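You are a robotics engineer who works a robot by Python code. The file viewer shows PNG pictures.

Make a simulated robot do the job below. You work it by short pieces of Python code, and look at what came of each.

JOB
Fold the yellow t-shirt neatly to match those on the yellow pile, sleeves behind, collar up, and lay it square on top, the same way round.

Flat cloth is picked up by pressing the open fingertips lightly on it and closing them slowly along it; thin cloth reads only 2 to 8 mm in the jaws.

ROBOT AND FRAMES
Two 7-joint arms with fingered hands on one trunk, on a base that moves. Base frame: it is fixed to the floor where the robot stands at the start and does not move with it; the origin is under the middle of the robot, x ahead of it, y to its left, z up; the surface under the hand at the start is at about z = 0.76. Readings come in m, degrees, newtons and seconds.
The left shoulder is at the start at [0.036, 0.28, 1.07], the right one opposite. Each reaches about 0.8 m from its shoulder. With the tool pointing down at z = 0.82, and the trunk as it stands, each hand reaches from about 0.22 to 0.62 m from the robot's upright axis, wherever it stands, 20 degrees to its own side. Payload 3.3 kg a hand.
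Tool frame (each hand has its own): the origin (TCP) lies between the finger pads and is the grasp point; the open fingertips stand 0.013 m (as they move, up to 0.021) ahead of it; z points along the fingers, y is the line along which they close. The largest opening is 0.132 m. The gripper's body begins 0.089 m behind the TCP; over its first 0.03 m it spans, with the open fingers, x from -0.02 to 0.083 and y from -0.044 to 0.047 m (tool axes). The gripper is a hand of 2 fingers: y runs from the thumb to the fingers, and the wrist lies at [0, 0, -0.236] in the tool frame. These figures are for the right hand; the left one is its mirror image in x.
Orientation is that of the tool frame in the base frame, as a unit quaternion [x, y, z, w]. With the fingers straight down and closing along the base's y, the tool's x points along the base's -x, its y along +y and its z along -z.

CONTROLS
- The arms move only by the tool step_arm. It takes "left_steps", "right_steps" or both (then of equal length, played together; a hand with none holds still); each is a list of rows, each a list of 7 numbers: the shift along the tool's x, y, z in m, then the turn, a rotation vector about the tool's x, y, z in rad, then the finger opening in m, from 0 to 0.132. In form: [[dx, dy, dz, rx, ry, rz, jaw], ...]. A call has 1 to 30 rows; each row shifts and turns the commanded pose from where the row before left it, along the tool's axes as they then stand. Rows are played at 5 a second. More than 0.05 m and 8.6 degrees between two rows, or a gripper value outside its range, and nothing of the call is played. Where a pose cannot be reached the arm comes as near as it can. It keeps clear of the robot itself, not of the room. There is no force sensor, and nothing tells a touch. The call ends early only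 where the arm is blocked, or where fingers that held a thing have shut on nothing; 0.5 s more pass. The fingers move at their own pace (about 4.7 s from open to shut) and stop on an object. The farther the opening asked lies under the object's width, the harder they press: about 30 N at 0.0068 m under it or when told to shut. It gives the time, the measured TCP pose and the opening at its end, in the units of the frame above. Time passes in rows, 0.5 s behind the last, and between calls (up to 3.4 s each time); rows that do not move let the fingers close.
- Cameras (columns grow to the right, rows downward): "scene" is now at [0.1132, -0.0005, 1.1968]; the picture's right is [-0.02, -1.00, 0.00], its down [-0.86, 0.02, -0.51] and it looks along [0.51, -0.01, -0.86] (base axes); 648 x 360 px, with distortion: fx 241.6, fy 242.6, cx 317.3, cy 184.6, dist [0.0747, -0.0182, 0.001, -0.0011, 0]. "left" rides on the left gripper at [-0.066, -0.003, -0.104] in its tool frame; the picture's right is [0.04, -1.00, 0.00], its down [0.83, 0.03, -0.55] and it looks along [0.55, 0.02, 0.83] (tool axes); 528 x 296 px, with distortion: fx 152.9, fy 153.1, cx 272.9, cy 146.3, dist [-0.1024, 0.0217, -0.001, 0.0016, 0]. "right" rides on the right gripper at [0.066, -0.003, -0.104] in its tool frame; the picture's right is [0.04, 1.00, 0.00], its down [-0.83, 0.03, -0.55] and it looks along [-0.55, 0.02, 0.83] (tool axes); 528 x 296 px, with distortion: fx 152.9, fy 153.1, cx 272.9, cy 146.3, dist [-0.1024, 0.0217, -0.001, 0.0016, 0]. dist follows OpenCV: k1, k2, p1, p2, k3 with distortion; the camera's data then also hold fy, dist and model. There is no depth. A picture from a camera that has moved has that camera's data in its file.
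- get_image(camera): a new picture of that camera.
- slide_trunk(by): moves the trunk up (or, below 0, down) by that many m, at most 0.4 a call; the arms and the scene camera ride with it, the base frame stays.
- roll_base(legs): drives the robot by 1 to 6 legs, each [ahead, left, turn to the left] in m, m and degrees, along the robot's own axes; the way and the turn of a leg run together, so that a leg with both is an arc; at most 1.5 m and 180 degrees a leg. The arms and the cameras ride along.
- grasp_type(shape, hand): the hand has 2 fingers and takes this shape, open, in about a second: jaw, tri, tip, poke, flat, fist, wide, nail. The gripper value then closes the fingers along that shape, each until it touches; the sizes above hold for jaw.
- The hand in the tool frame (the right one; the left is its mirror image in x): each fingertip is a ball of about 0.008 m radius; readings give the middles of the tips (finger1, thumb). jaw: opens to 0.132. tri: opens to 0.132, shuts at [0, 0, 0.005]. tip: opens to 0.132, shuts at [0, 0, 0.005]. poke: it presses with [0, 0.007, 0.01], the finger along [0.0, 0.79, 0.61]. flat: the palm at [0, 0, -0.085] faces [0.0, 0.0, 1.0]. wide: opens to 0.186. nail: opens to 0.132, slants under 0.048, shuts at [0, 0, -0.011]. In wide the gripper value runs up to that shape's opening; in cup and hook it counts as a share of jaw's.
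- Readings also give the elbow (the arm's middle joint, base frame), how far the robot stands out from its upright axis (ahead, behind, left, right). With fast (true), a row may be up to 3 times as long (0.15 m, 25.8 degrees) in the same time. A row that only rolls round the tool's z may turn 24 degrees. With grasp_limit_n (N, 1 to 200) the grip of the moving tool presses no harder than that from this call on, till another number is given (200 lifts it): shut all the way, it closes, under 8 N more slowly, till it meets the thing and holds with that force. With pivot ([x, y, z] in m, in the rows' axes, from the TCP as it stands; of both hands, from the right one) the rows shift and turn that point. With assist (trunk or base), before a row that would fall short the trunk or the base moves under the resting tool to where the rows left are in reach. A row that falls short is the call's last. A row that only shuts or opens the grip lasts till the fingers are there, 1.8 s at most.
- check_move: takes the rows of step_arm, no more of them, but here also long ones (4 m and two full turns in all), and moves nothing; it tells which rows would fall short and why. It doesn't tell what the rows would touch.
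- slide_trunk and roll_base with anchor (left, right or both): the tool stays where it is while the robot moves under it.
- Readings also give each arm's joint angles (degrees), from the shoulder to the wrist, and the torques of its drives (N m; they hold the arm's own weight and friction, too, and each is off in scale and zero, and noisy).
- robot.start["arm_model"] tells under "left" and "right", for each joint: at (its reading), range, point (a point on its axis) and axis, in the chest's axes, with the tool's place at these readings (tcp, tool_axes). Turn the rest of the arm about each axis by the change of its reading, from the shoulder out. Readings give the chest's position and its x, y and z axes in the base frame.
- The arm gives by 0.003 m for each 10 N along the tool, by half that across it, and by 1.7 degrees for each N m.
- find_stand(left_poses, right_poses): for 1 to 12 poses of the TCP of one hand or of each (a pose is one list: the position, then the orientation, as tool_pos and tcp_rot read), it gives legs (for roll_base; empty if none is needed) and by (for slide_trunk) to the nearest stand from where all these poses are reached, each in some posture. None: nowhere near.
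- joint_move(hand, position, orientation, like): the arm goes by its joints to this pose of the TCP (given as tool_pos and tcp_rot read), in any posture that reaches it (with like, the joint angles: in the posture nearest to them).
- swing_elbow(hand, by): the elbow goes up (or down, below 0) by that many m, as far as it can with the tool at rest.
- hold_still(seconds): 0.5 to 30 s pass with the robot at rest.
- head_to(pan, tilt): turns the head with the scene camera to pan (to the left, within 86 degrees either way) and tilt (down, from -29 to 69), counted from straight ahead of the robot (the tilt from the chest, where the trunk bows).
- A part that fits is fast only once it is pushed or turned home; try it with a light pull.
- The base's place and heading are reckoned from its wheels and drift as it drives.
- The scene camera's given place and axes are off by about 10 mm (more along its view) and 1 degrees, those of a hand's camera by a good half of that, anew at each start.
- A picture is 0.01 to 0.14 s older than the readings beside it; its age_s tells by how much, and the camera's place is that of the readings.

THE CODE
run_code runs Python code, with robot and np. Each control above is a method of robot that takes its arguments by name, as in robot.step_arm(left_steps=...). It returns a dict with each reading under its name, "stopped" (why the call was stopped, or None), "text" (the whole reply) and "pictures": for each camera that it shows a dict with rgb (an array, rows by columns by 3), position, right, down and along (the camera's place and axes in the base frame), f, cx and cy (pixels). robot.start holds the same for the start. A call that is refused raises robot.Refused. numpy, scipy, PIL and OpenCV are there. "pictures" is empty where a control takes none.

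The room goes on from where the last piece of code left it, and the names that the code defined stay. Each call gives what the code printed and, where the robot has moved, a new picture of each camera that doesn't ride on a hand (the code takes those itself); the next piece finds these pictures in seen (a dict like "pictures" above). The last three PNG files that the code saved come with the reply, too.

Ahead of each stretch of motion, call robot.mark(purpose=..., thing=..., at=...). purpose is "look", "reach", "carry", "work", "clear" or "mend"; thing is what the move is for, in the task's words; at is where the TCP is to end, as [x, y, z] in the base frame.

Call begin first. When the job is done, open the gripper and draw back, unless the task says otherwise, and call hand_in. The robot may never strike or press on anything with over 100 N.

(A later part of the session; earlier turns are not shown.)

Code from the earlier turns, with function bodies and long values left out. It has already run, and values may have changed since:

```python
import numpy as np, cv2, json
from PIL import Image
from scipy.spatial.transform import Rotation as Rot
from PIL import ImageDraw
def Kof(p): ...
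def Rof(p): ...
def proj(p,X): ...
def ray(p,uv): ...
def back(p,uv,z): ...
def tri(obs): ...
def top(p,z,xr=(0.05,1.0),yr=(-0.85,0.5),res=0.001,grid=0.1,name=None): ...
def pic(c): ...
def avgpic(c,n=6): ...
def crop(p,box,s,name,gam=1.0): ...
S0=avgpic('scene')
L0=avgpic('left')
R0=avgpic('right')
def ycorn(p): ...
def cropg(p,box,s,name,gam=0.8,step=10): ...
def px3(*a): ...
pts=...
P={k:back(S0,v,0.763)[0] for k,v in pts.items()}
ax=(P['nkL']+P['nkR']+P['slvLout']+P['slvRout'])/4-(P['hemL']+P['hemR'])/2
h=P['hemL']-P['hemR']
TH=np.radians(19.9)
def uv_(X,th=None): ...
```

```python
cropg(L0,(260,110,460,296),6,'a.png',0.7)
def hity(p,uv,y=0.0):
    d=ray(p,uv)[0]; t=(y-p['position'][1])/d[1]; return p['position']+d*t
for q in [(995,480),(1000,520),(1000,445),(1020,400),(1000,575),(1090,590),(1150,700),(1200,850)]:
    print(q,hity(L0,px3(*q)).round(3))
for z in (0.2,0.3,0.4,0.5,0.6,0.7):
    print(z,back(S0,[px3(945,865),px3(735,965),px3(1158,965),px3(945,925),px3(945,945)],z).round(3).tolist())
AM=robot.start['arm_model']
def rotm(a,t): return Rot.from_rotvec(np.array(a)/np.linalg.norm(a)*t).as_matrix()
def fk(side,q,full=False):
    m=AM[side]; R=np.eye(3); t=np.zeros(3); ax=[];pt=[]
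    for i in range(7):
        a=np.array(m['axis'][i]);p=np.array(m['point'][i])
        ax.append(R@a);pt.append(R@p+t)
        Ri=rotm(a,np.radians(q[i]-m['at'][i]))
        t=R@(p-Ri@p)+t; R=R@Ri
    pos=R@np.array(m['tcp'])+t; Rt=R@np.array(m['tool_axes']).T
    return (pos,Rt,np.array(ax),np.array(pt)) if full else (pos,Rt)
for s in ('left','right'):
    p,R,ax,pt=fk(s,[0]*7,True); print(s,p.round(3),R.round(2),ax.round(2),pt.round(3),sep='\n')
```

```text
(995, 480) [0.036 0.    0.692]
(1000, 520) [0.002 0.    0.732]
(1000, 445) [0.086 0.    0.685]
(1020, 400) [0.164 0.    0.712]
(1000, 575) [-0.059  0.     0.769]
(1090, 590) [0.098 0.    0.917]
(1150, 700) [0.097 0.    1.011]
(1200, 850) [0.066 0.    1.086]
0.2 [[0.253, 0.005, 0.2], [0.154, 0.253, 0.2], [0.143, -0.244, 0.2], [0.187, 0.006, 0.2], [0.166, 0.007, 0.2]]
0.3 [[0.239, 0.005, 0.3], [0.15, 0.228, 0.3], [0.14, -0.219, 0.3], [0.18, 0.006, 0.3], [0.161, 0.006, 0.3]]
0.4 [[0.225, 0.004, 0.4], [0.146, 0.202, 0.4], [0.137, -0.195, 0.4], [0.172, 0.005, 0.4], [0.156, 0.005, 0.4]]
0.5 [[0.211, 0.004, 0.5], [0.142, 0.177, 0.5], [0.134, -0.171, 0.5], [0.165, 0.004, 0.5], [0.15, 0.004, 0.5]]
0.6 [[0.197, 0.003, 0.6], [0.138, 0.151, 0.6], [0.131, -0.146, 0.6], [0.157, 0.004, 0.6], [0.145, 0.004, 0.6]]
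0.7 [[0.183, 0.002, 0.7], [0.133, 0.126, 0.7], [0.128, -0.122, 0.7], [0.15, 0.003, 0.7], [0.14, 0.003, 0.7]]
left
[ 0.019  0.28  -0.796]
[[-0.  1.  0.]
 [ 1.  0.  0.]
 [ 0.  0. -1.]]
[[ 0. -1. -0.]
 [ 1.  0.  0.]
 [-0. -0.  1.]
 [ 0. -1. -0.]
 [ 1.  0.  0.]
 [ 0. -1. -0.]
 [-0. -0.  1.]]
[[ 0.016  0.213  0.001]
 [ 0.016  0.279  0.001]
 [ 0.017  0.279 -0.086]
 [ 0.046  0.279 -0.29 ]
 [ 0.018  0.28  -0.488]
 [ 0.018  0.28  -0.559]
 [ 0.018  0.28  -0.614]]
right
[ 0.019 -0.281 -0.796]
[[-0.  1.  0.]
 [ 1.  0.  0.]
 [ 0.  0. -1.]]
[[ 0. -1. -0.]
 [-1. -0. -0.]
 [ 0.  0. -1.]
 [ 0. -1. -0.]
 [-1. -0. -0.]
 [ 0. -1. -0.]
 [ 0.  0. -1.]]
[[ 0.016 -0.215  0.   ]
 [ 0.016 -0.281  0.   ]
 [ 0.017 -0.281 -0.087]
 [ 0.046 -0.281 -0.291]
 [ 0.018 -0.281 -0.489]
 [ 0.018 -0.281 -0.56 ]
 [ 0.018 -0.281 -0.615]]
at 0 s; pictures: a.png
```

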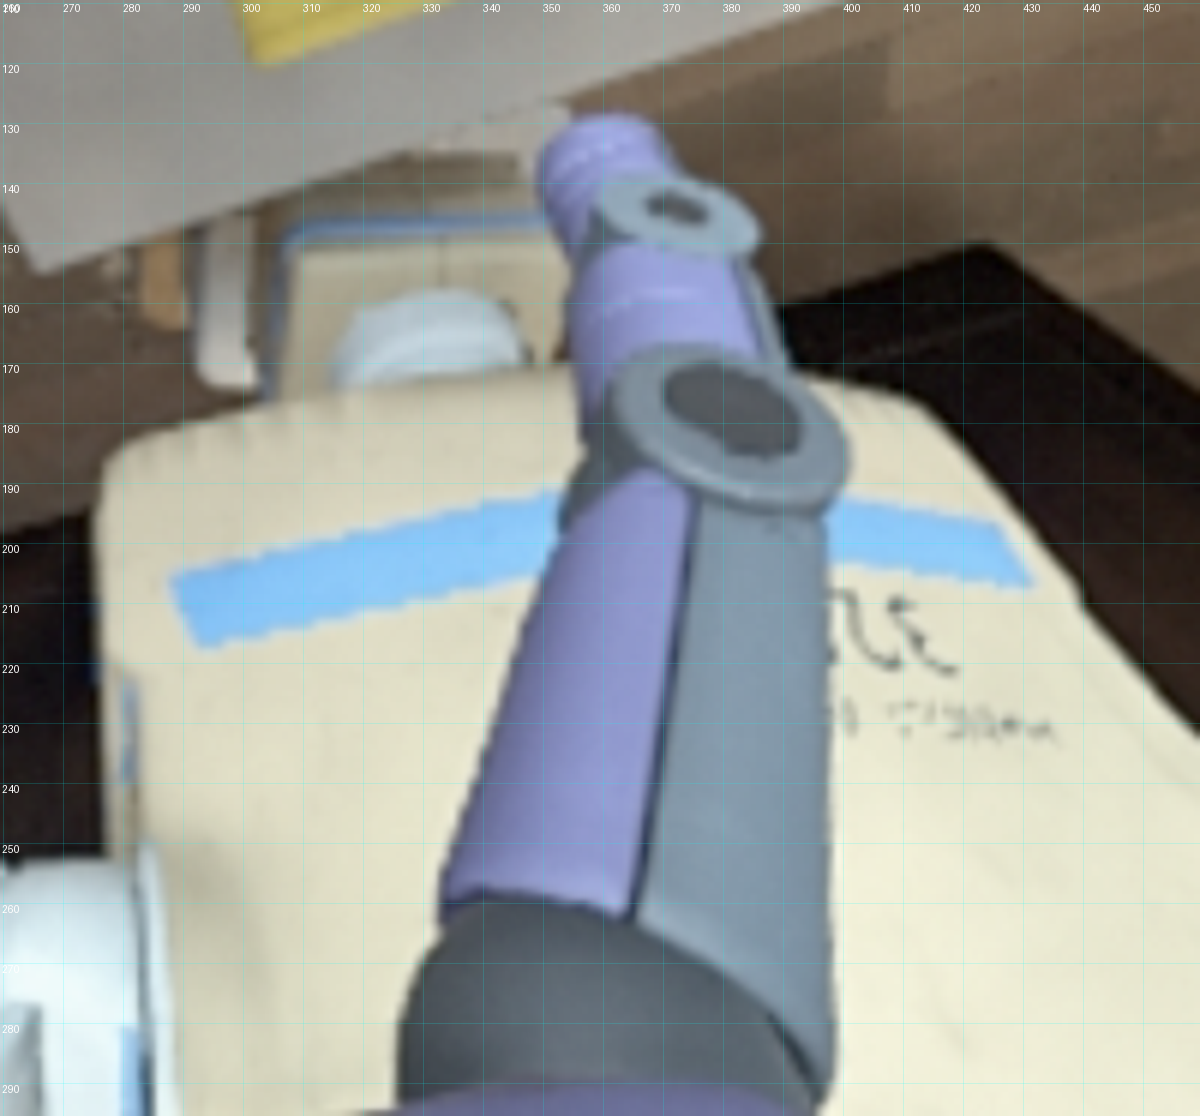

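```python
from scipy.optimize import least_squares
from scipy.spatial.transform import Slerp
ST=dict(robot.start)
def upd(r):
    for k,v in r.items():
        if k not in('pictures','text'): ST[k]=v
    return r
def Rz(d): return Rot.from_euler('z',d,degrees=True).as_matrix()
def Ry(d): return Rot.from_euler('y',d,degrees=True).as_matrix()
def Rx(d): return Rot.from_euler('x',d,degrees=True).as_matrix()
RD=np.diag([-1.,1,-1])
def ori(yaw=0,fwd=0,left=0):
    # tool down, closing along y, turned by yaw, then pointed forward / to the left (frame axes)
    return Rx(left)@Ry(-fwd)@Rz(yaw)@RD
def pose(s): return np.array(ST[s+'_tool_pos'],float),Rot.from_quat(ST[s+'_tcp_rot']).as_matrix()
CH_P=np.array([0.0195,0.003,1.0704]);CH_R=np.array(robot.start['chest axes']).T
def ik(side,p,R,q0=None,n=8,dz=0):
    # p,R in the robot's own frame
    pc=CH_R.T@(np.array(p)-CH_P-[0,0,dz]);Rc=CH_R.T@R
    rg=np.array(AM[side]['range']);out=[]
    rng=np.random.default_rng(0)
    for k in range(n):
        q=np.clip(q0,rg[:,0]+1,rg[:,1]-1) if (q0 is not None and k==0) else rg[:,0]+(rg[:,1]-rg[:,0])*rng.uniform(.15,.85,7)
        def f(q):
            a,b=fk(side,q); m=np.minimum(q-rg[:,0],rg[:,1]-q)
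            return np.r_[(a-pc)*100,Rot.from_matrix(b@Rc.T).as_rotvec()*30,np.maximum(0,20-m)*0.003]
        s=least_squares(f,q,bounds=(rg[:,0],rg[:,1]),max_nfev=60)
        e=np.linalg.norm(s.fun[:6]); m=np.minimum(s.x-rg[:,0],rg[:,1]-s.x).min()
        out.append((e>0.05,-m if e<=0.05 else e,s.x))
    out.sort(key=lambda t:t[:2]); return out[0]
def rows_from(p,R,path):
    rows=[]
    for (p1,R1,j) in path:
        rows.append([*(R.T@(np.array(p1)-p)),*Rot.from_matrix(R.T@R1).as_rotvec(),float(j)]); p,R=np.array(p1),R1
    return [[float(x) for x in r] for r in rows]
def chk(l=None,r=None,show=True):
    kw={}
    if l: kw['left_steps']=rows_from(*pose('left'),l)
    if r: kw['right_steps']=rows_from(*pose('right'),r)
    o=robot.check_move(**kw)
    if show: print(o['text'])
    return o
print(ori(0,30,0)[:,2],ori(0,0,30)[:,2])
# robot-frame poses for a central stand (u=0.02)
L=[((0.59,0.235,0.775),ori(0,15),0.04),((0.59,0.09,0.88),ori(0,25),0.0),((0.59,-0.085,0.785),ori(0,32),0.0)]
Rr=[((0.27,0.15,0.775),ori(0,0),0.04),((0.27,0.09,0.82),ori(0,0,10),0.0),((0.27,0.0,0.785),ori(0,0,20),0.0)]
o=chk(L,Rr); print(o.keys())
for s,W in(('left',L),('right',Rr)):
    for p,R,j in W:
        b,m,q=ik(s,p,R,n=4); print(s,p,b,round(m,1),q.round(0))
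```

```text
[ 0.5        0.        -0.8660254] [ 0.         0.5       -0.8660254]
left hand would fall short: row 3 (row 3: the arm would meet the robot's body; short by 0.142 m and 5.0 degrees; no clear posture reaches the last pose from here; it does with the base 0.0 m ahead and -0.1 to the left; it does with the tool turned by [-25.0, 0.0, -16.0] degrees about the base axes; with assist the robot looks for a place from which the rows are in reach)
right hand would fall short: row 1, 2 (row 1: the arm would meet the robot's body; short by 0.229 m and 0.0 degrees; another posture of the arm reaches the last pose; with assist the robot looks for a place from which the rows are in reach)
left fingertips at the last pose, as now bent (base frame): [[0.592, -0.012, 0.782], [0.592, -0.161, 0.782]]
right fingertips at the last pose, as now bent (base frame): [[0.269, 0.07, 0.806], [0.269, -0.069, 0.756]]
dict_keys(['stopped', 'text', 'left hand would fall short', 'right hand would fall short', 'left fingertips at the last pose, as now bent (base frame)', 'right fingertips at the last pose, as now bent (base frame)', 'pictures'])
left (0.59, 0.235, 0.775) False -16.2 [ 64.  -2.  10.  50. -65. -99. 149.]
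left (0.59, 0.09, 0.88) False -9.1 [  64.  -14.  -25.   68.   14. -106.  105.]
left (0.59, -0.085, 0.785) True 3.0 [ 69. -23. -46.  40. -30. -72. 169.]
right (0.27, 0.15, 0.775) True 6.2 [100. -23. -93.  81. -77.   5. 105.]
right (0.27, 0.09, 0.82) False -5.3 [115. -18. -98.  94. -65.  14. 116.]
right (0.27, 0.0, 0.785) False -21.6 [104.   8. -99. 122. -60.  -5. 113.]
at 0 s; pictures: scene
```

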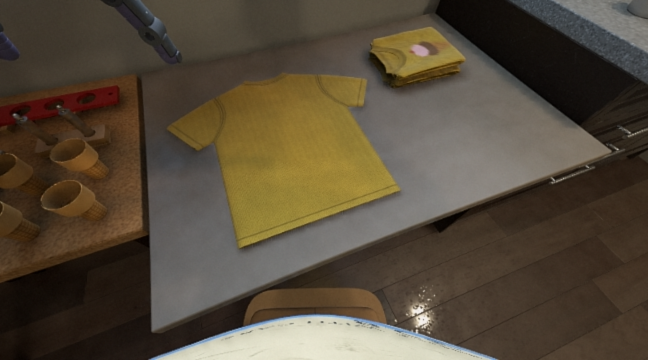

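```python
import time
def short(o,s):
    t=str(o.get(s+' hand would fall short'))
    return t
def code(t):
    if t in('None','no','[]') or t.startswith('no'): return 'ok '
    if 'another posture' in t: return 'pos'
    if 'body' in t: return 'bod'
    return ' x '
t0=time.time()
o=chk(r=[((0.33,-0.09,0.9),ori(),0.04),((0.3,-0.05,0.775),ori(),0.04)]); print({k:v for k,v in o.items() if k!='text'})
ys=[0.10,0.07,0.04,0.01,-0.02]
print('right near',ys)
for x in (0.24,0.27,0.30,0.33):
    print(x,[code(short(chk(r=[((0.35,-0.06,0.92),ori(),0.04),((x,y,0.82),ori(),0.04),((x,y,0.772),ori(),0.04)],show=False),'right')) for y in ys])
ys=[0.25,0.2,0.15,0.1,0.05]
for f in (15,25,35):
  print('left far fwd',f,ys)
  for x in (0.57,0.60,0.63):
    print(x,[code(short(chk(l=[((0.48,0.2,0.92),ori(0,f),0.04),((x,y,0.82),ori(0,f),0.04),((x,y,0.772),ori(0,f),0.04)],show=False),'left')) for y in ys])
print(time.time()-t0)
```

```text
every row is in reach
right fingertips at the last pose, as now bent (base frame): [[0.299, 0.023, 0.771], [0.299, -0.125, 0.771]]
{'stopped': None, 'every row is in reach': '', 'right fingertips at the last pose, as now bent (base frame)': [[0.299, 0.023, 0.771], [0.299, -0.125, 0.771]], 'pictures': {}}
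right near [0.1, 0.07, 0.04, 0.01, -0.02]
0.24 ['bod', 'bod', 'bod', 'ok ', 'ok ']
0.27 ['bod', 'bod', 'bod', 'ok ', 'ok ']
0.3 ['bod', 'bod', 'bod', 'ok ', 'ok ']
0.33 ['bod', 'bod', 'bod', 'ok ', 'ok ']
left far fwd 15 [0.25, 0.2, 0.15, 0.1, 0.05]
0.57 ['ok ', 'ok ', 'ok ', 'ok ', 'pos']
0.6 ['ok ', 'ok ', 'ok ', 'pos', 'bod']
0.63 ['ok ', 'pos', 'pos', ' x ', 'bod']
left far fwd 25 [0.25, 0.2, 0.15, 0.1, 0.05]
0.57 ['ok ', 'ok ', 'ok ', 'ok ', 'ok ']
0.6 ['ok ', 'ok ', 'ok ', 'ok ', 'pos']
0.63 ['ok ', 'ok ', 'ok ', 'ok ', 'pos']
left far fwd 35 [0.25, 0.2, 0.15, 0.1, 0.05]
0.57 ['ok ', 'ok ', 'ok ', 'ok ', 'ok ']
0.6 ['ok ', 'ok ', 'ok ', 'ok ', 'ok ']
0.63 ['ok ', 'ok ', 'ok ', 'ok ', 'ok ']
6.803762674331665
at 0 s; pictures: scene
```

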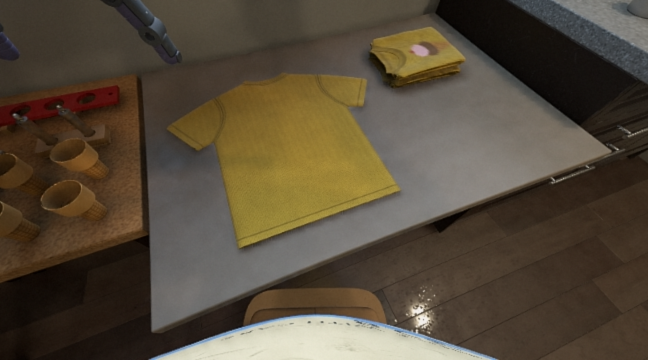

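```python
def tilt(R,az,ang):
    # lean the tool so that it points toward azimuth az (deg) by ang
    a=np.radians(az); return Rot.from_rotvec(np.radians(ang)*np.array([np.sin(a),-np.cos(a),0])).as_matrix()@R
def O(yaw,az=0,ang=0): return tilt(Rz(yaw)@RD,az,ang)
print(O(0,0,30)[:,2],O(0,90,30)[:,2])
def torob(path,st):
    u,v,h=st; M=Rz(-h)
    return [(M@(np.array(p)-[u,v,0]),M@R,j) for p,R,j in path]
def brief(o):
    return {s:(o.get(s+' hand would fall short') or 'ok')[:95] for s in('left','right')}
def foldL(tn,tf,te):
    far=[((0.5,0.15,0.93),O(-10,-14,15),.04),((0.61,0.105,0.81),O(-14,-14,tf),.04),((0.61,0.105,0.775),O(-14,-14,tf),.04),((0.605,0.086,0.77),O(-14,-14,tf),0),
         ((0.605,0.04,0.85),O(-7,-14,tf+3),0),((0.605,-0.03,0.88),O(0,-20,tf+10),0),((0.605,-0.10,0.84),O(7,-30,te-5),0),((0.605,-0.135,0.785),O(14,-35,te),0),((0.615,-0.195,0.78),O(14,-40,te+5),0.015),((0.58,-0.17,0.86),O(14,-40,te),0.015)]
    near=[((0.33,-0.06,0.93),O(25,45,tn/2),.04),((0.302,0.02,0.81),O(45,45,tn),.04),((0.302,0.02,0.775),O(45,45,tn),.04),((0.313,0.009,0.77),O(45,45,tn),0),
         ((0.313,-0.005,0.795),O(25,45,tn),0),((0.313,-0.03,0.805),O(0,45,tn*.7),0),((0.313,-0.05,0.8),O(-25,45,tn*.3),0),((0.313,-0.063,0.785),O(-45),0),((0.275,-0.10,0.78),O(-45),0.015),((0.28,-0.12,0.86),O(-45),0.015)]
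    return far,near
for st in [(0.02,-0.08,0),(0.02,-0.04,-5),(0.02,0.0,-10),(0.03,0.03,-15),(0.03,0.06,-20),(0.03,0.09,-20),(0.04,0.13,-28)]:
    for tn,tf,te in [(25,30,48)]:
        f,n=foldL(tn,tf,te)
        print(st,tn,tf,te,brief(chk(torob(f,st),torob(n,st),False)))
```

```text
[ 0.5        0.        -0.8660254] [ 3.06161700e-17  5.00000000e-01 -8.66025404e-01]
(0.02, -0.08, 0) 25 30 48 {'left': 'ok', 'right': "row 2, 3 (row 2: the arm would meet the robot's body; short by 0.07 m and 11.0 degrees; another"}
(0.02, -0.04, -5) 25 30 48 {'left': 'ok', 'right': "row 2 (row 2: the arm would meet the robot's body; short by 0.034 m and 5.0 degrees; another po"}
(0.02, 0.0, -10) 25 30 48 {'left': 'ok', 'right': 'ok'}
(0.03, 0.03, -15) 25 30 48 {'left': 'ok', 'right': 'ok'}
(0.03, 0.06, -20) 25 30 48 {'left': 'ok', 'right': 'ok'}
(0.03, 0.09, -20) 25 30 48 {'left': 'ok', 'right': 'ok'}
(0.04, 0.13, -28) 25 30 48 {'left': 'ok', 'right': 'ok'}
at 0 s; pictures: scene
```

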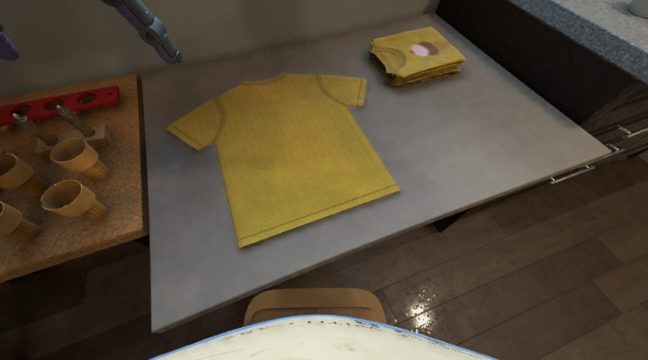

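```python
for st in [(0.025,0.02,-10),(0.03,0.05,-15),(0.03,0.08,-20),(0.035,0.10,-20)]:
    for tn,tf,te in [(18,22,40),(12,16,34),(5,10,28)]:
        f,n=foldL(tn,tf,te)
        b=brief(chk(torob(f,st),torob(n,st),False))
        print(st,tn,tf,te,{k:v[:22] for k,v in b.items()})
```

```text
(0.025, 0.02, -10) 18 22 40 {'left': 'row 9 (row 9: the arm ', 'right': 'ok'}
(0.025, 0.02, -10) 12 16 34 {'left': 'row 8, 9, 10 (row 8: t', 'right': 'ok'}
(0.025, 0.02, -10) 5 10 28 {'left': 'row 7, 8, 9, 10 (row 7', 'right': 'row 2, 3 (row 2: the a'}
(0.03, 0.05, -15) 18 22 40 {'left': 'row 9 (row 9: the arm ', 'right': 'ok'}
(0.03, 0.05, -15) 12 16 34 {'left': 'row 9, 10 (row 9: the ', 'right': 'ok'}
(0.03, 0.05, -15) 5 10 28 {'left': 'row 7, 8, 9, 10 (row 7', 'right': 'row 2 (row 2: the arm '}
(0.03, 0.08, -20) 18 22 40 {'left': 'ok', 'right': 'ok'}
(0.03, 0.08, -20) 12 16 34 {'left': 'row 9, 10 (row 9: the ', 'right': 'ok'}
(0.03, 0.08, -20) 5 10 28 {'left': 'row 7, 8, 9, 10 (row 7', 'right': 'row 2 (row 2: the arm '}
(0.035, 0.1, -20) 18 22 40 {'left': 'row 9, 10 (row 9: the ', 'right': 'ok'}
(0.035, 0.1, -20) 12 16 34 {'left': 'row 7, 9, 10 (row 7: t', 'right': 'ok'}
(0.035, 0.1, -20) 5 10 28 {'left': 'row 7, 8, 9, 10 (row 7', 'right': 'ok'}
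at 0 s; pictures: scene
```

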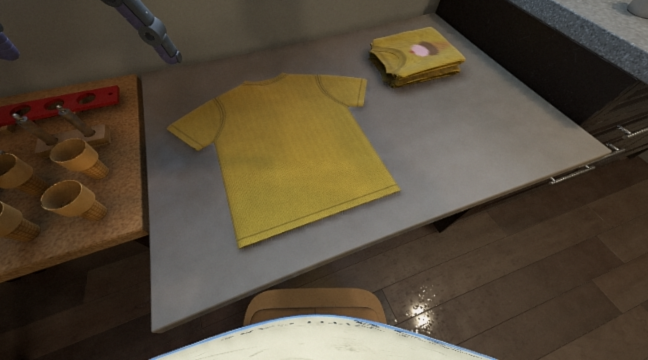

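```python
from scipy.interpolate import CubicSpline, PchipInterpolator
from scipy.spatial.transform import RotationSpline
MT=Rz(np.degrees(TH))
def B(p): return MT@np.array(p,float)       # table frame -> base frame
def tpose(s):
    p,R=pose(s); return MT.T@p,MT.T@R
def topt(p,z,ur=(0.18,0.82),vr=(-0.5,0.25),res=0.0006,grid=0.05,name=None,gam=0.8,marks=()):
    us=np.arange(ur[1],ur[0],-res); vs=np.arange(vr[1],vr[0],-res)
    U,V=np.meshgrid(us,vs,indexing='ij')
    X=np.stack([U.ravel(),V.ravel(),np.full(U.size,z)],1)@MT.T
    uv=proj(p,X).reshape(*U.shape,2).astype(np.float32)
    a=(255*(p['rgb']/255.)**gam).astype(np.uint8)
    im=Image.fromarray(cv2.remap(a,uv[...,0],uv[...,1],cv2.INTER_CUBIC))
    d=ImageDraw.Draw(im,'RGBA')
    if grid:
        for x in np.arange(np.ceil(ur[0]/grid)*grid,ur[1],grid):
            r=(ur[1]-x)/res; d.line([(0,r),(im.width,r)],fill=(0,255,255,50)); d.text((2,r),f'{x:.2f}',fill=(255,255,255))
        for y in np.arange(np.ceil(vr[0]/grid)*grid,vr[1],grid):
            c=(vr[1]-y)/res; d.line([(c,0),(c,im.height)],fill=(0,255,255,50)); d.text((c,2),f'{y:.2f}',fill=(255,255,255))
    for m in marks:
        r=(ur[1]-m[0])/res;c=(vr[1]-m[1])/res; d.ellipse([c-4,r-4,c+4,r+4],outline=(255,0,0,255))
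    if name: im.save(name)
    return im
robot.mark(purpose='reach',thing='left sleeve and left hem corner of the yellow t-shirt',at=B((0.61,0.105,0.81)).tolist())
r=upd(robot.roll_base(legs=[[0.005,0.075,0]])); print(r['text'])
S1=avgpic('scene',4)
topt(S1,0.763,name='a.png',marks=[uv_(P[k]) for k in P])
```

```text
clock: 2.0
left_tool_pos: [0.3525, 0.286, 1.0491]
left_tcp_rot: [0.0, 1.0, 0.002, -0.001]
left_grip_width: 0.132
left_shape: jaw
left_fingertips: [[-0.0008, 0.0736, 0.0054], [0.0001, -0.0743, 0.005]]
left_joint angles: [160.1, 18.1, -123.6, 98.5, -76.8, 59.1, -112.0]
left_joint torques: [8.34, 0.33, 2.1, -4.13, -0.11, -0.1, 0.14]
left_elbow: [0.171, 0.423, 1.323]
right_tool_pos: [0.4034, -0.0209, 1.0865]
right_tcp_rot: [0.0, 1.0, 0.001, -0.001]
right_grip_width: 0.132
right_shape: jaw
right_fingertips: [[0.0007, 0.0738, 0.005], [0.0004, -0.0744, 0.0062]]
right_joint angles: [159.2, -14.0, -142.7, 64.4, -60.9, 84.6, 68.5]
right_joint torques: [9.95, 4.49, -0.03, -4.6, 0.0, -0.13, -0.03]
right_elbow: [0.179, -0.118, 1.313]
trunk travel left (down, up): [-0.352, 0.409]
robot x, y, heading: [0.0044, 0.0752, 0.3]
stands out: [0.44, 0.28, 0.42, 0.34]
chest position: [0.0239, 0.0727, 1.0705]
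chest axes: [[0.9969, 0.0014, -0.0783], [-0.0012, 1.0, 0.0017], [0.0783, -0.0016, 0.9969]]
head pan, tilt: [-1.2, 59.0]
at 2 s; pictures: scene, a.png
```

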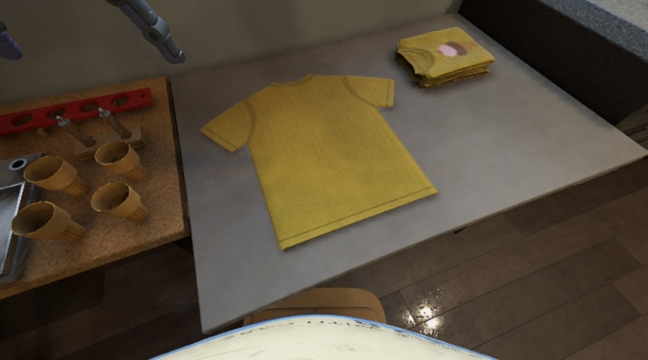

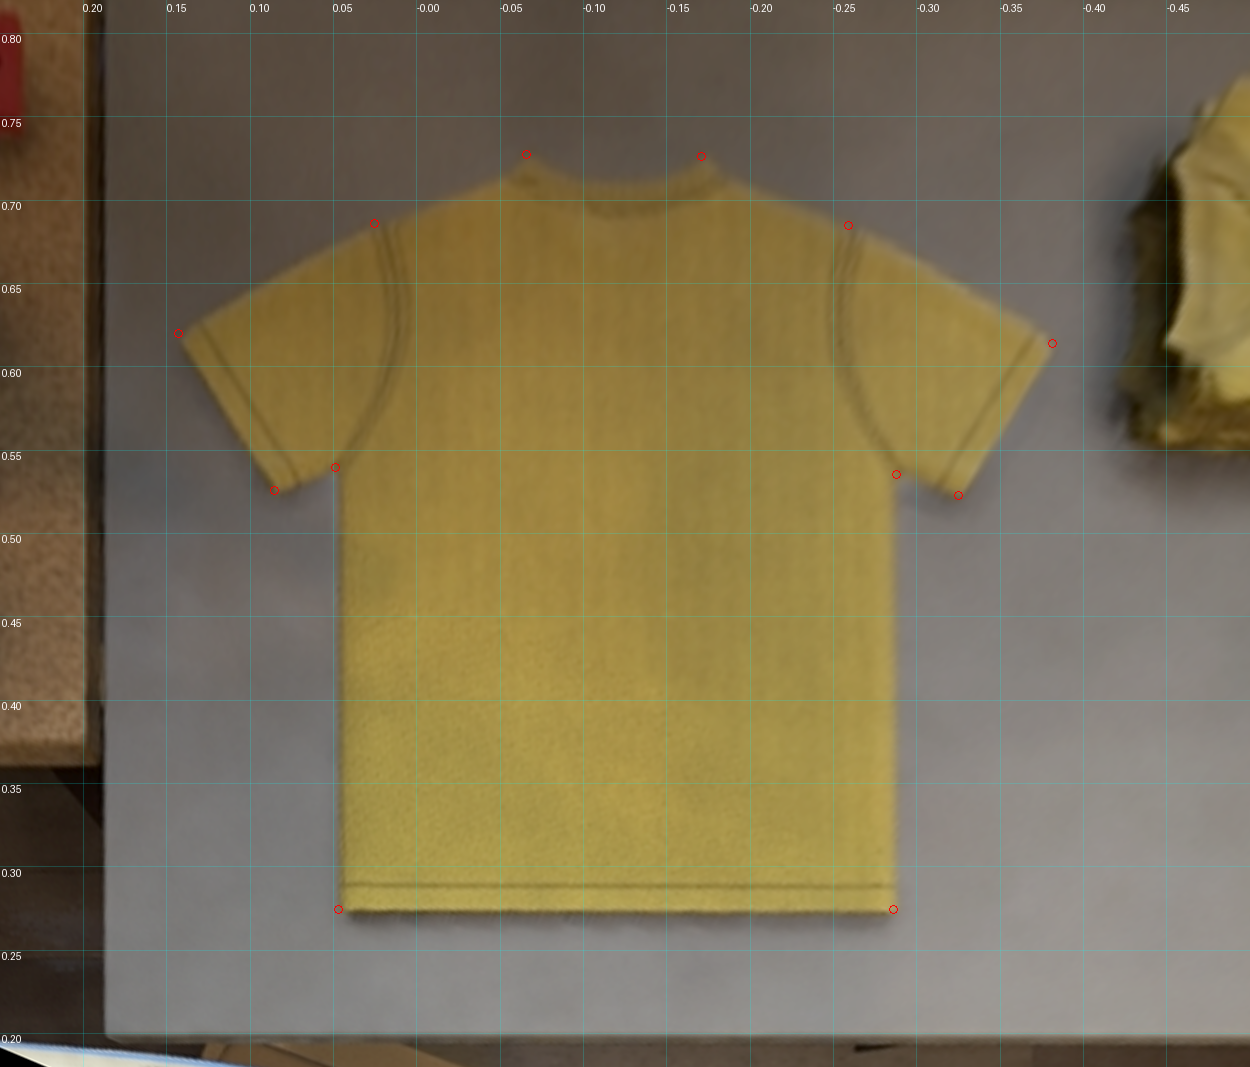

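```python
CMD={}
def sync(s=None):
    for k in ([s] if s else ['left','right']):
        p,R=tpose(k); CMD[k]=(p,R,CMD[k][2] if k in CMD else ST[k+'_grip_width'])
sync()
def zt(w):
    y=max(w,0)/2+0.0085; return 0.013-(y-0.041)**2/(2*0.068)
def tcp(M,R,w): return np.array(M,float)-R[:,2]*zt(w)
def spline(s,keys,n,ease=True,start=None,jaw_lin=True):
    # keys: (time 0..1, pos, R, jaw) in the table frame
    p0,R0,j0=start or CMD[s]
    ts=np.array([0]+[k[0] for k in keys],float)
    ps=PchipInterpolator(ts,np.array([p0]+[np.array(k[1],float) for k in keys]))
    rs=Slerp(ts,Rot.from_matrix([R0]+[k[2] for k in keys]))
    js=[j0]+[k[3] for k in keys]
    t=np.arange(1,n+1)/n
    te=np.clip(0.4*t+0.6*(t*t*(3-2*t)),0,1) if ease else t
    return [(ps(a),rs(a).as_matrix(),float(np.interp(b if jaw_lin else a,ts,js))) for a,b in zip(te,t)]
def mk(l,r):
    kw={}
    for s,W in(('left',l),('right',r)):
        if W: kw[s+'_steps']=rows_from(CMD[s][0],CMD[s][1],W)
    return kw
def test(l=None,r=None):
    kw=mk(l,r)
    for k,v in kw.items():
        v=np.array(v); print(k,len(v),'max step',np.linalg.norm(v[:,:3],axis=1).max().round(4),np.degrees(np.linalg.norm(v[:,3:6],axis=1).max()).round(1))
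    o=robot.check_move(**kw); print([x for x in o['text'].split('\n') if 'fingertips' not in x]); return 'every row is in reach' in o
def status():
    for s in('left','right'):
        p,R=tpose(s); c=CMD[s]
        tips=np.array(ST[s+'_fingertips'])@R.T+p
        print(s,'tcp',p.round(4),'err mm',((p-c[0])*1000).round(1),'deg',np.degrees(Rot.from_matrix(R@c[1].T).as_rotvec()).round(1),'w',ST[s+'_grip_width'],'tips',tips.round(4).tolist())
        print('   tipsT',ST[s+'_fingertips'],'q',ST[s+'_joint angles'],'tq',ST[s+'_joint torques'])
def play(l=None,r=None,quiet=False,**k):
    o=upd(robot.step_arm(**mk(l,r),**k))
    for s,W in(('left',l),('right',r)):
        if W: CMD[s]=(np.array(W[-1][0],float),W[-1][1],W[-1][2])
    if o['stopped']: print('STOPPED',o['stopped']); print(o['text'])
    if not quiet: print('t',o['clock'],'chest',o['chest position']); status()
    return o
def up(p,name,s=3,gam=0.8):
    crop(p,(0,0,p['rgb'].shape[1],p['rgb'].shape[0]),s,name,gam)
wF,wN=0.038,0.036
RF=O(-14,-14,22); RN=O(45,45,20)
tipL=np.array([0.619,0.141]); bF=np.array([-0.242,-0.970]); cornL=np.array([0.274,0.045]); bN=np.array([0.7071,-0.7071])
MF=np.r_[tipL+bF*(0.012+wF/2+0.0085),0.805]; MN=np.r_[cornL+bN*(0.010+wN/2+0.0085),0.805]
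print(MF,MN,CMD['left'][0],CMD['right'][0])
l=spline('left',[(0.75,tcp(MF+[-0.015,0.005,0.055],RF,wF),RF,0.05),(1,tcp(MF,RF,wF),RF,wF)],18)
r=spline('right',[(0.75,tcp(MN+[0.01,-0.012,0.06],RN,wN),RN,0.05),(1,tcp(MN,RN,wN),RN,wN)],18)
if test(l,r):
    robot.mark(purpose='reach',thing='left sleeve and left hem corner of the yellow t-shirt',at=B(l[-1][0]).tolist())
    play(l,r)
    L1=avgpic('left',3);R1=avgpic('right',3); up(L1,'a.png');up(R1,'b.png')
```

```text
[0.609441 0.102685 0.805   ] [0.29980915 0.01919085 0.805     ] [0.42880012 0.14893861 1.0491    ] [ 0.3721983  -0.15696113  1.0865    ]
left_steps 18 max step 0.0232 2.2
right_steps 18 max step 0.0261 6.5
['every row is in reach']
t 6.7 chest [0.0247, 0.0756, 1.0704]
left tcp [0.6051 0.1066 0.816 ] err mm [-0.1  2.9  0.2] deg [-0.2 -0.1 -0.1] w 0.0374 tips [[0.6138, 0.1322, 0.8112], [0.6004, 0.0796, 0.8111]]
   tipsT [[-0.0002, 0.027, 0.0052], [0.0, -0.0273, 0.0054]] q [121.9, 20.4, -128.8, 95.1, -54.8, 1.4, -101.0] tq [13.49, -0.7, 3.96, -2.49, -0.02, -0.28, 0.15]
right tcp [0.2966 0.0192 0.8167] err mm [-0.4  2.8  0.9] deg [-0.3  0.1 -0.2] w 0.0358 tips [[0.2788, 0.0386, 0.812], [0.3173, 0.0012, 0.8118]]
   tipsT [[0.0006, 0.0264, 0.0047], [-0.0002, -0.0273, 0.0053]] q [129.8, -10.2, -111.0, 121.8, -41.4, -2.2, 67.7] tq [9.88, 4.06, 4.21, -1.98, 0.04, -0.35, -0.05]
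at 7 s; pictures: scene, a.png, b.png
```

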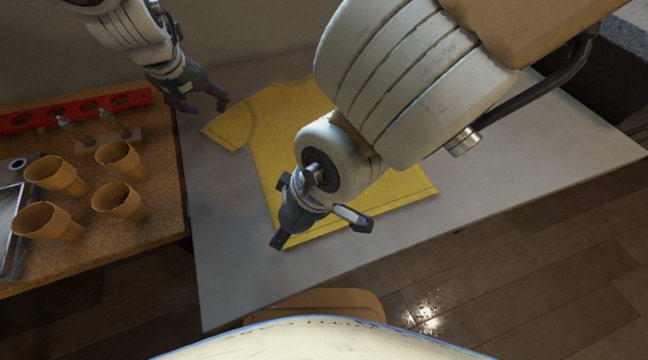

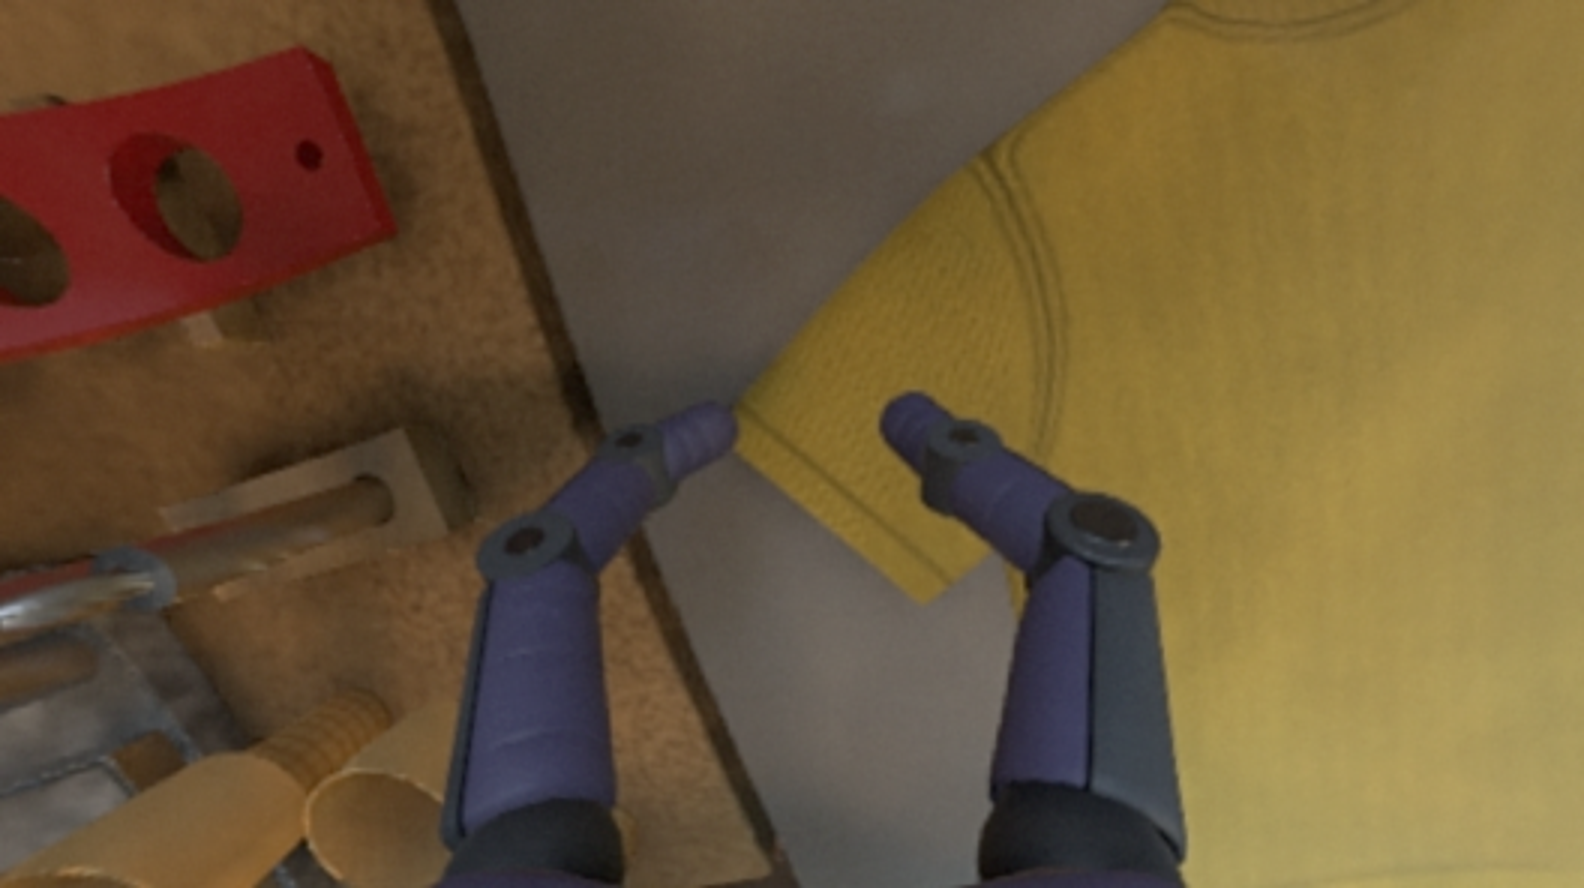

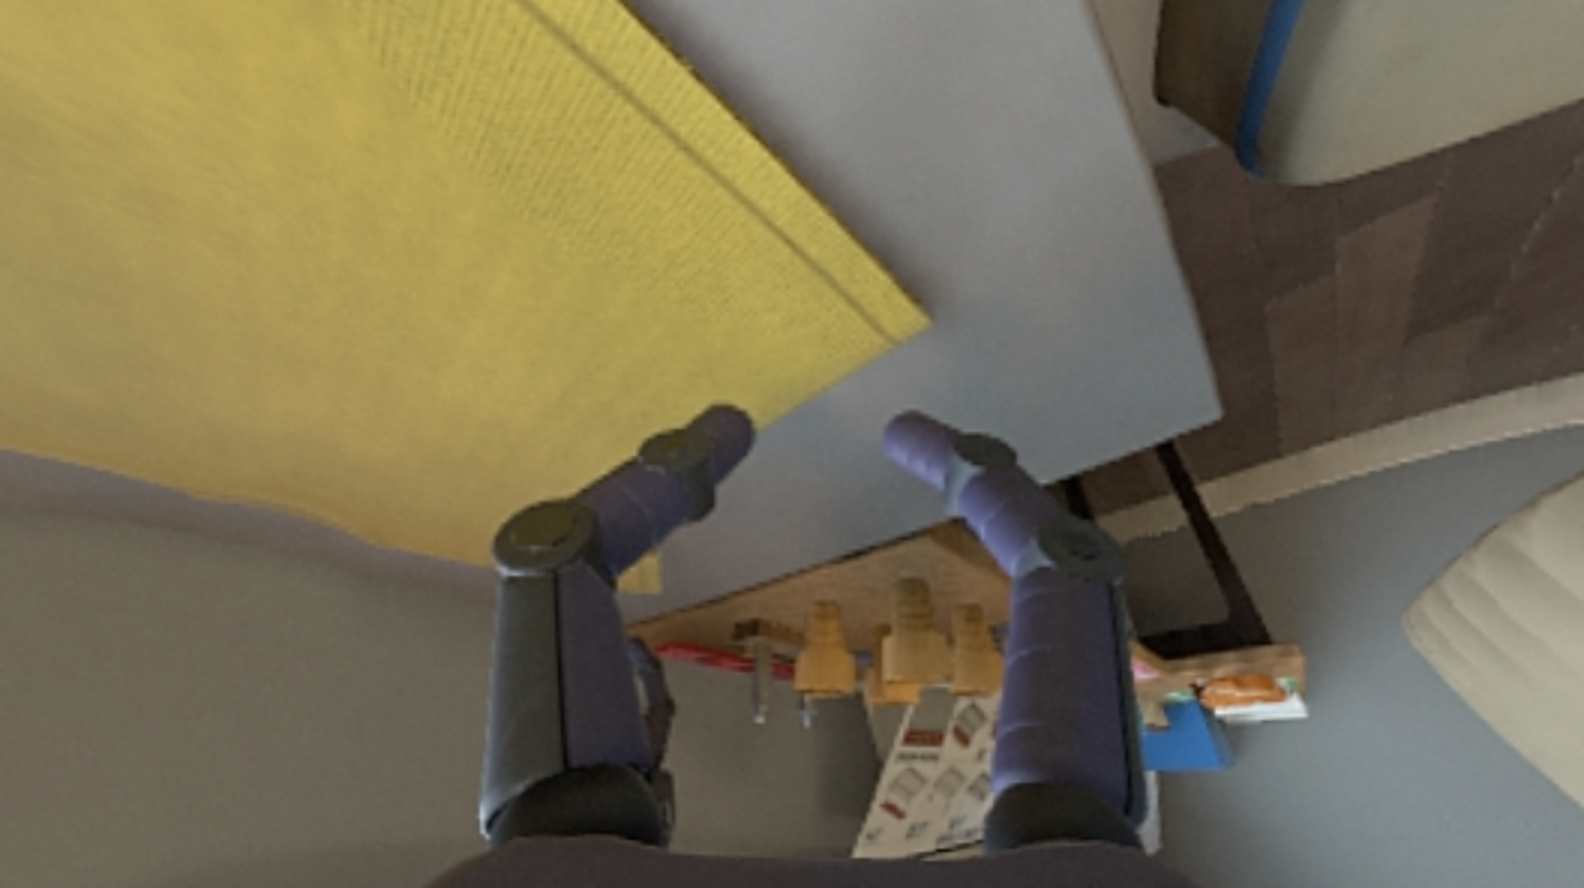

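```python
def zt(w): return 0.0052
sync()
S1['position']=S1['position']+np.array([0.0008,0.0029,0])*0   # keep as given
def adj(p,c):
    q=dict(p); R=Rof(p); q['position']=p['position']+R.T@c[:3]
    R2=Rot.from_rotvec(c[3:]).as_matrix().T@R
    q['right'],q['down'],q['along']=R2; return q
obs=[]
for k,v in pts.items():
    if k[:2]!='sh': obs.append(('scene',S0,k,v))
obs+=[('scene',S0,'tabL',px3(455,993)),('scene',S0,'tabR',px3(1836,455))]
obs+=[('left',L0,k,px3(*v)) for k,v in dict(hemL=(910,363),hemR=(1277,232),slvLin=(751,81),tabL=(800,466),pitL=(791,33)).items()]
obs+=[('right',R0,k,px3(*v)) for k,v in dict(hemL=(1127,38),hemR=(722,178),slvLin=(1165,323),slvLout=(1208,383),tabR=(285,283),slvRout=(761,500),slvRin=(779,429),nkR=(942,521)).items()]
obs+=[('left',L1,k,px3(*v)) for k,v in dict(slvLin=(925,604),pitL=(1000,550)).items()]
obs+=[('right',R1,k,px3(*v)) for k,v in dict(hemL=(933,322),tabL=(1223,415),slvLin=(661,549),slvLout=(661,594)).items()]
names=sorted({o[2] for o in obs}); X0={k:P[k][:2] for k in P}; X0['tabL']=np.array([.125,.245]);X0['tabR']=np.array([.445,-.64])
tipobs=[]
for s,p,uvs in(('left',L1,[(709,431),(909,421)]),('right',R1,[(913,440),(725,433)])):
    pp,RR=pose(s)
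    for t,uv in zip(ST[s+'_fingertips'],uvs):
        X=pp+RR@np.array(t); print(s,proj(p,X)*3+1,uv); tipobs.append((s,p,X,px3(*uv)))
ci={'scene':0,'left':1,'right':2}
def res(x):
    C=x[:18].reshape(3,6); z=x[18]; Q=x[19:].reshape(-1,2); out=[]
    for c,p,k,uv in obs:
        X=np.r_[Q[names.index(k)],z-(0.002 if k[:3]=='tab' else 0)]
        out+=list((proj(adj(p,C[ci[c]]),X)[0]-uv)/0.6)
    for c,p,X,uv in tipobs: out+=list((proj(adj(p,C[ci[c]]),X)[0]-uv)/1.0)
    for i,sc in enumerate((1,.6,.6)): out+=list(C[i,:3]/(0.007*sc))+list(C[i,3:]/(0.012*sc))
    return np.array(out)
x0=np.r_[np.zeros(18),0.763,np.concatenate([X0[k] for k in names])]
s=least_squares(res,x0,loss='soft_l1',x_scale=0.01); CAL={c:s.x[6*i:6*i+6] for c,i in ci.items()}
print({c:np.r_[v[:3]*1000,np.degrees(v[3:])].round(2) for c,v in CAL.items()},'z',s.x[18],'rms',np.sqrt(np.mean(s.fun**2)))
print('sd z',np.sqrt(np.linalg.inv(s.jac.T@s.jac)[18,18]))
for k,q in zip(names,s.x[19:].reshape(-1,2)): print(k,uv_(np.r_[q,0]).round(4))
def cal(p,c): return adj(p,CAL[c])
topt(cal(L1,'left'),s.x[18],ur=(0.48,0.75),vr=(-0.1,0.22),res=0.0003,name='a.png',grid=0.02)
topt(cal(R1,'right'),s.x[18],ur=(0.2,0.45),vr=(-0.15,0.15),res=0.0003,name='b.png',grid=0.02)
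```

```text
left [[719.1291802  422.78102072]] (709, 431)
left [[913.03173602 416.10723893]] (909, 421)
right [[916.65043212 421.55652084]] (913, 440)
right [[723.95187567 416.42950477]] (725, 433)
{'scene': array([ 0.21,  5.04,  3.54, -0.01,  0.14, -0.42]), 'left': array([ 0.78, -2.48,  4.17, -0.21,  0.52, -0.1 ]), 'right': array([ 0.65, -4.13, -2.53,  0.26, -0.12,  0.08])} z 0.7629754321837101 rms 0.6324093341616331
sd z 0.0013480163925902915
hemL [0.2685 0.0451 0.    ]
hemR [ 0.2703 -0.2838  0.    ]
nkL [ 0.7144 -0.064   0.    ]
nkR [ 0.7129 -0.1685  0.    ]
pitL [0.529  0.0488 0.    ]
pitR [ 0.528  -0.2846  0.    ]
slvLin [0.5143 0.0846 0.    ]
slvLout [0.6054 0.1407 0.    ]
slvRin [ 0.5163 -0.3225  0.    ]
slvRout [ 0.6064 -0.3781  0.    ]
tabL [0.1956 0.1836 0.    ]
tabR [ 0.1986 -0.7493  0.    ]
at 7 s; pictures: a.png, b.png
```

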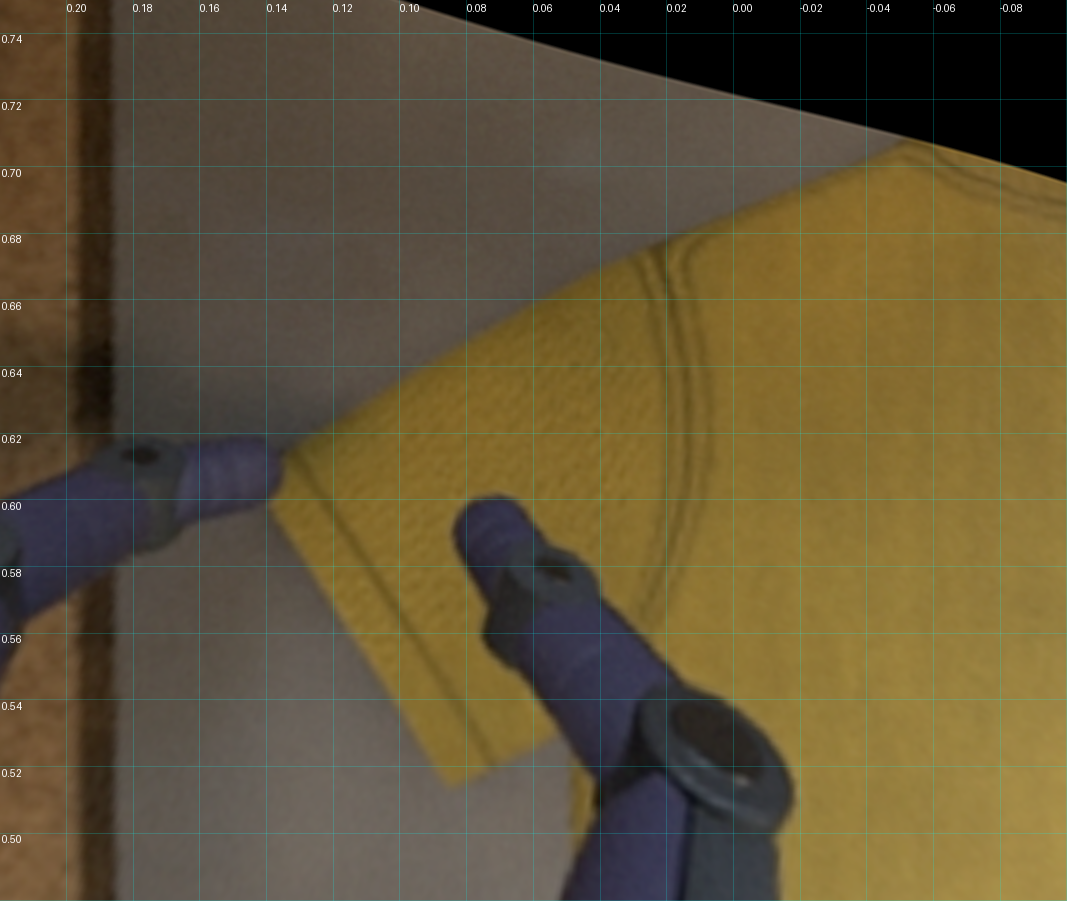

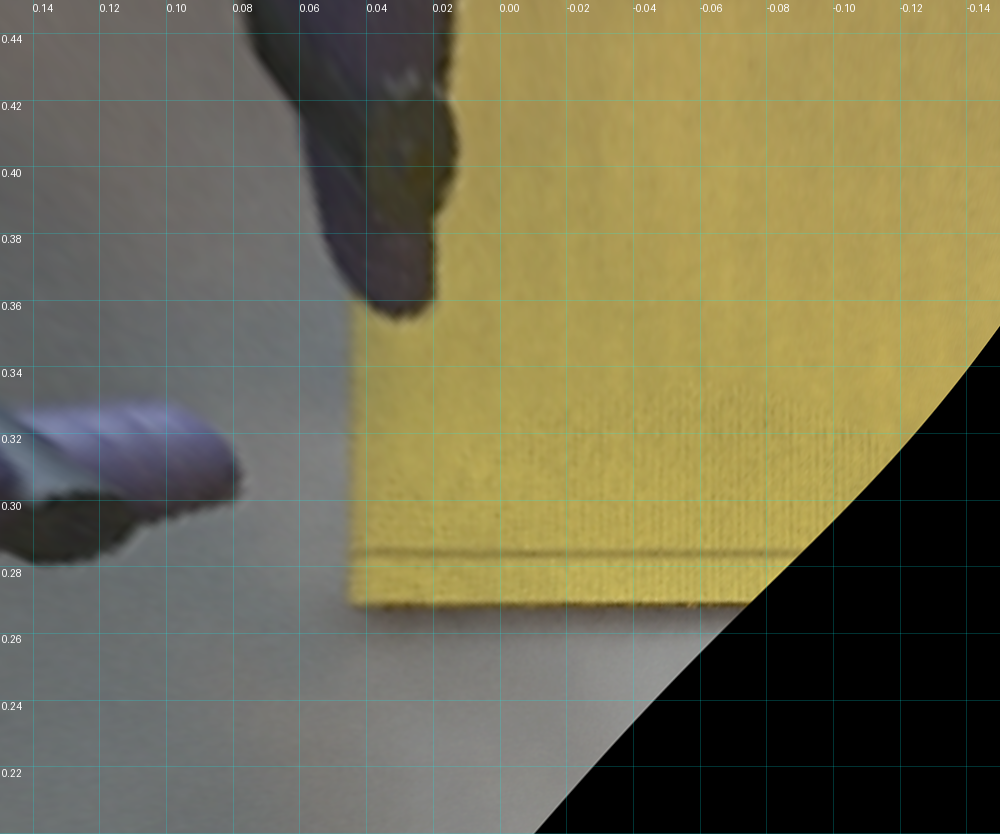

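```python
tipL=np.array([0.606,0.142]); cornL=np.array([0.2685,0.045])
MF=np.r_[tipL+bF*(0.012+wF/2+0.0085),0.774]; MN=np.r_[cornL+bN*(0.010+wN/2+0.0085),0.774]
l=spline('left',[(1,tcp(MF,RF,wF),RF,wF)],5); r=spline('right',[(1,tcp(MN,RN,wN),RN,wN)],5)
robot.mark(purpose='reach',thing='left sleeve and left hem corner of the yellow t-shirt',at=B(l[-1][0]-[0,0,0.005]).tolist())
play(l,r)
def dz(s,d,n=1): 
    p,R,j=CMD[s]; return [(p+np.array([0,0,d*(i+1)/n]),R,j) for i in range(n)]
play(dz('left',-0.004),dz('right',-0.004))
```

```text
t 8.2 chest [0.0249, 0.0755, 1.0699]
left tcp [0.5949 0.1037 0.7784] err mm [ 0.4 -0.5 -0.4] deg [-0.2  0.  -0.1] w 0.0374 tips [[0.6036, 0.1293, 0.7736], [0.5902, 0.0767, 0.7735]]
   tipsT [[-0.0002, 0.027, 0.0052], [0.0, -0.0273, 0.0054]] q [114.9, 21.2, -125.3, 95.8, -56.4, -5.4, -101.0] tq [13.29, -0.81, 4.15, -2.27, 0.12, -0.29, 0.1]
right tcp [0.2935 0.018  0.7783] err mm [ 0.5  0.  -0.6] deg [ 0.3 -0.   0.2] w 0.0358 tips [[0.2756, 0.0373, 0.7738], [0.3143, 0.0002, 0.7733]]
   tipsT [[0.0006, 0.0264, 0.0047], [-0.0002, -0.0273, 0.0053]] q [123.9, -12.4, -115.8, 121.5, -40.0, -9.1, 65.6] tq [10.2, 2.93, 4.29, -1.33, 0.07, -0.35, -0.06]
t 8.6 chest [0.0247, 0.0755, 1.07]
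left tcp [0.5949 0.1035 0.7757] err mm [ 0.4 -0.7  0.9] deg [-0.2  0.  -0.1] w 0.0374 tips [[0.6036, 0.1291, 0.7709], [0.5903, 0.0765, 0.7708]]
   tipsT [[-0.0002, 0.027, 0.0052], [0.0, -0.0273, 0.0054]] q [114.5, 21.1, -125.4, 95.6, -56.2, -5.7, -101.0] tq [12.51, -1.51, 3.43, -2.23, 0.13, -0.31, 0.15]
right tcp [0.2935 0.0179 0.7756] err mm [ 0.5 -0.1  0.7] deg [ 0.3 -0.   0.2] w 0.036 tips [[0.2755, 0.0372, 0.7711], [0.3143, 0.0001, 0.7706]]
   tipsT [[0.0006, 0.0264, 0.0047], [-0.0002, -0.0273, 0.0053]] q [123.4, -12.5, -116.1, 121.4, -39.9, -9.6, 65.4] tq [9.31, 3.21, 3.57, -0.76, -0.05, -0.14, -0.04]
at 9 s; pictures: scene
```

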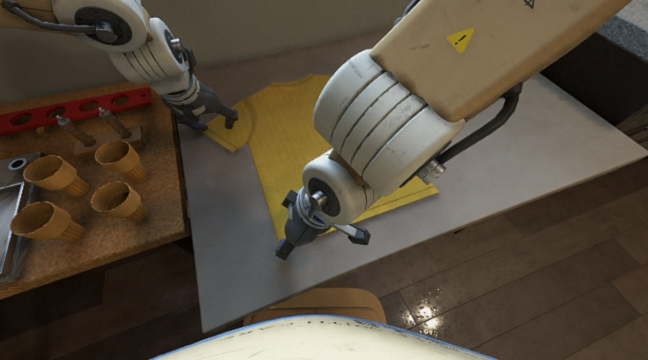

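```python
play(dz('left',-0.0015),dz('right',-0.0015))
def hands(name='a.png',box=(150,50,400,230),s=4,n=2,gam=0.8):
    global Lc,Rc
    Lc=avgpic('left',n);Rc=avgpic('right',n)
    a=crop(Lc,box,s,'_t.jpg',gam);b=crop(Rc,box,s,'_t.jpg',gam)
    im=Image.new('RGB',(a.width*2,a.height)); im.paste(a,(0,0)); im.paste(b,(a.width,0)); im.save(name)
hands()
```

```text
t 9.0 chest [0.0243, 0.0755, 1.0701]
left tcp [0.5948 0.1033 0.7754] err mm [ 0.2 -0.8  2.1] deg [-0.2  0.   0. ] w 0.0377 tips [[0.6034, 0.129, 0.7706], [0.5901, 0.0763, 0.7705]]
   tipsT [[-0.0002, 0.027, 0.0052], [0.0, -0.0273, 0.0054]] q [114.4, 21.1, -125.4, 95.5, -56.1, -5.8, -101.0] tq [11.46, -1.71, 3.48, -1.57, 0.14, 0.01, 0.16]
right tcp [0.2936 0.0178 0.7753] err mm [ 0.5 -0.1  1.9] deg [ 0.3 -0.1  0.2] w 0.0362 tips [[0.2756, 0.0372, 0.7708], [0.3144, 0.0, 0.7703]]
   tipsT [[0.0006, 0.0264, 0.0047], [-0.0002, -0.0273, 0.0053]] q [123.3, -12.5, -116.2, 121.3, -39.9, -9.7, 65.3] tq [8.41, 2.93, 2.6, -0.46, -0.13, 0.15, -0.06]
at 9 s; pictures: scene, a.png
```

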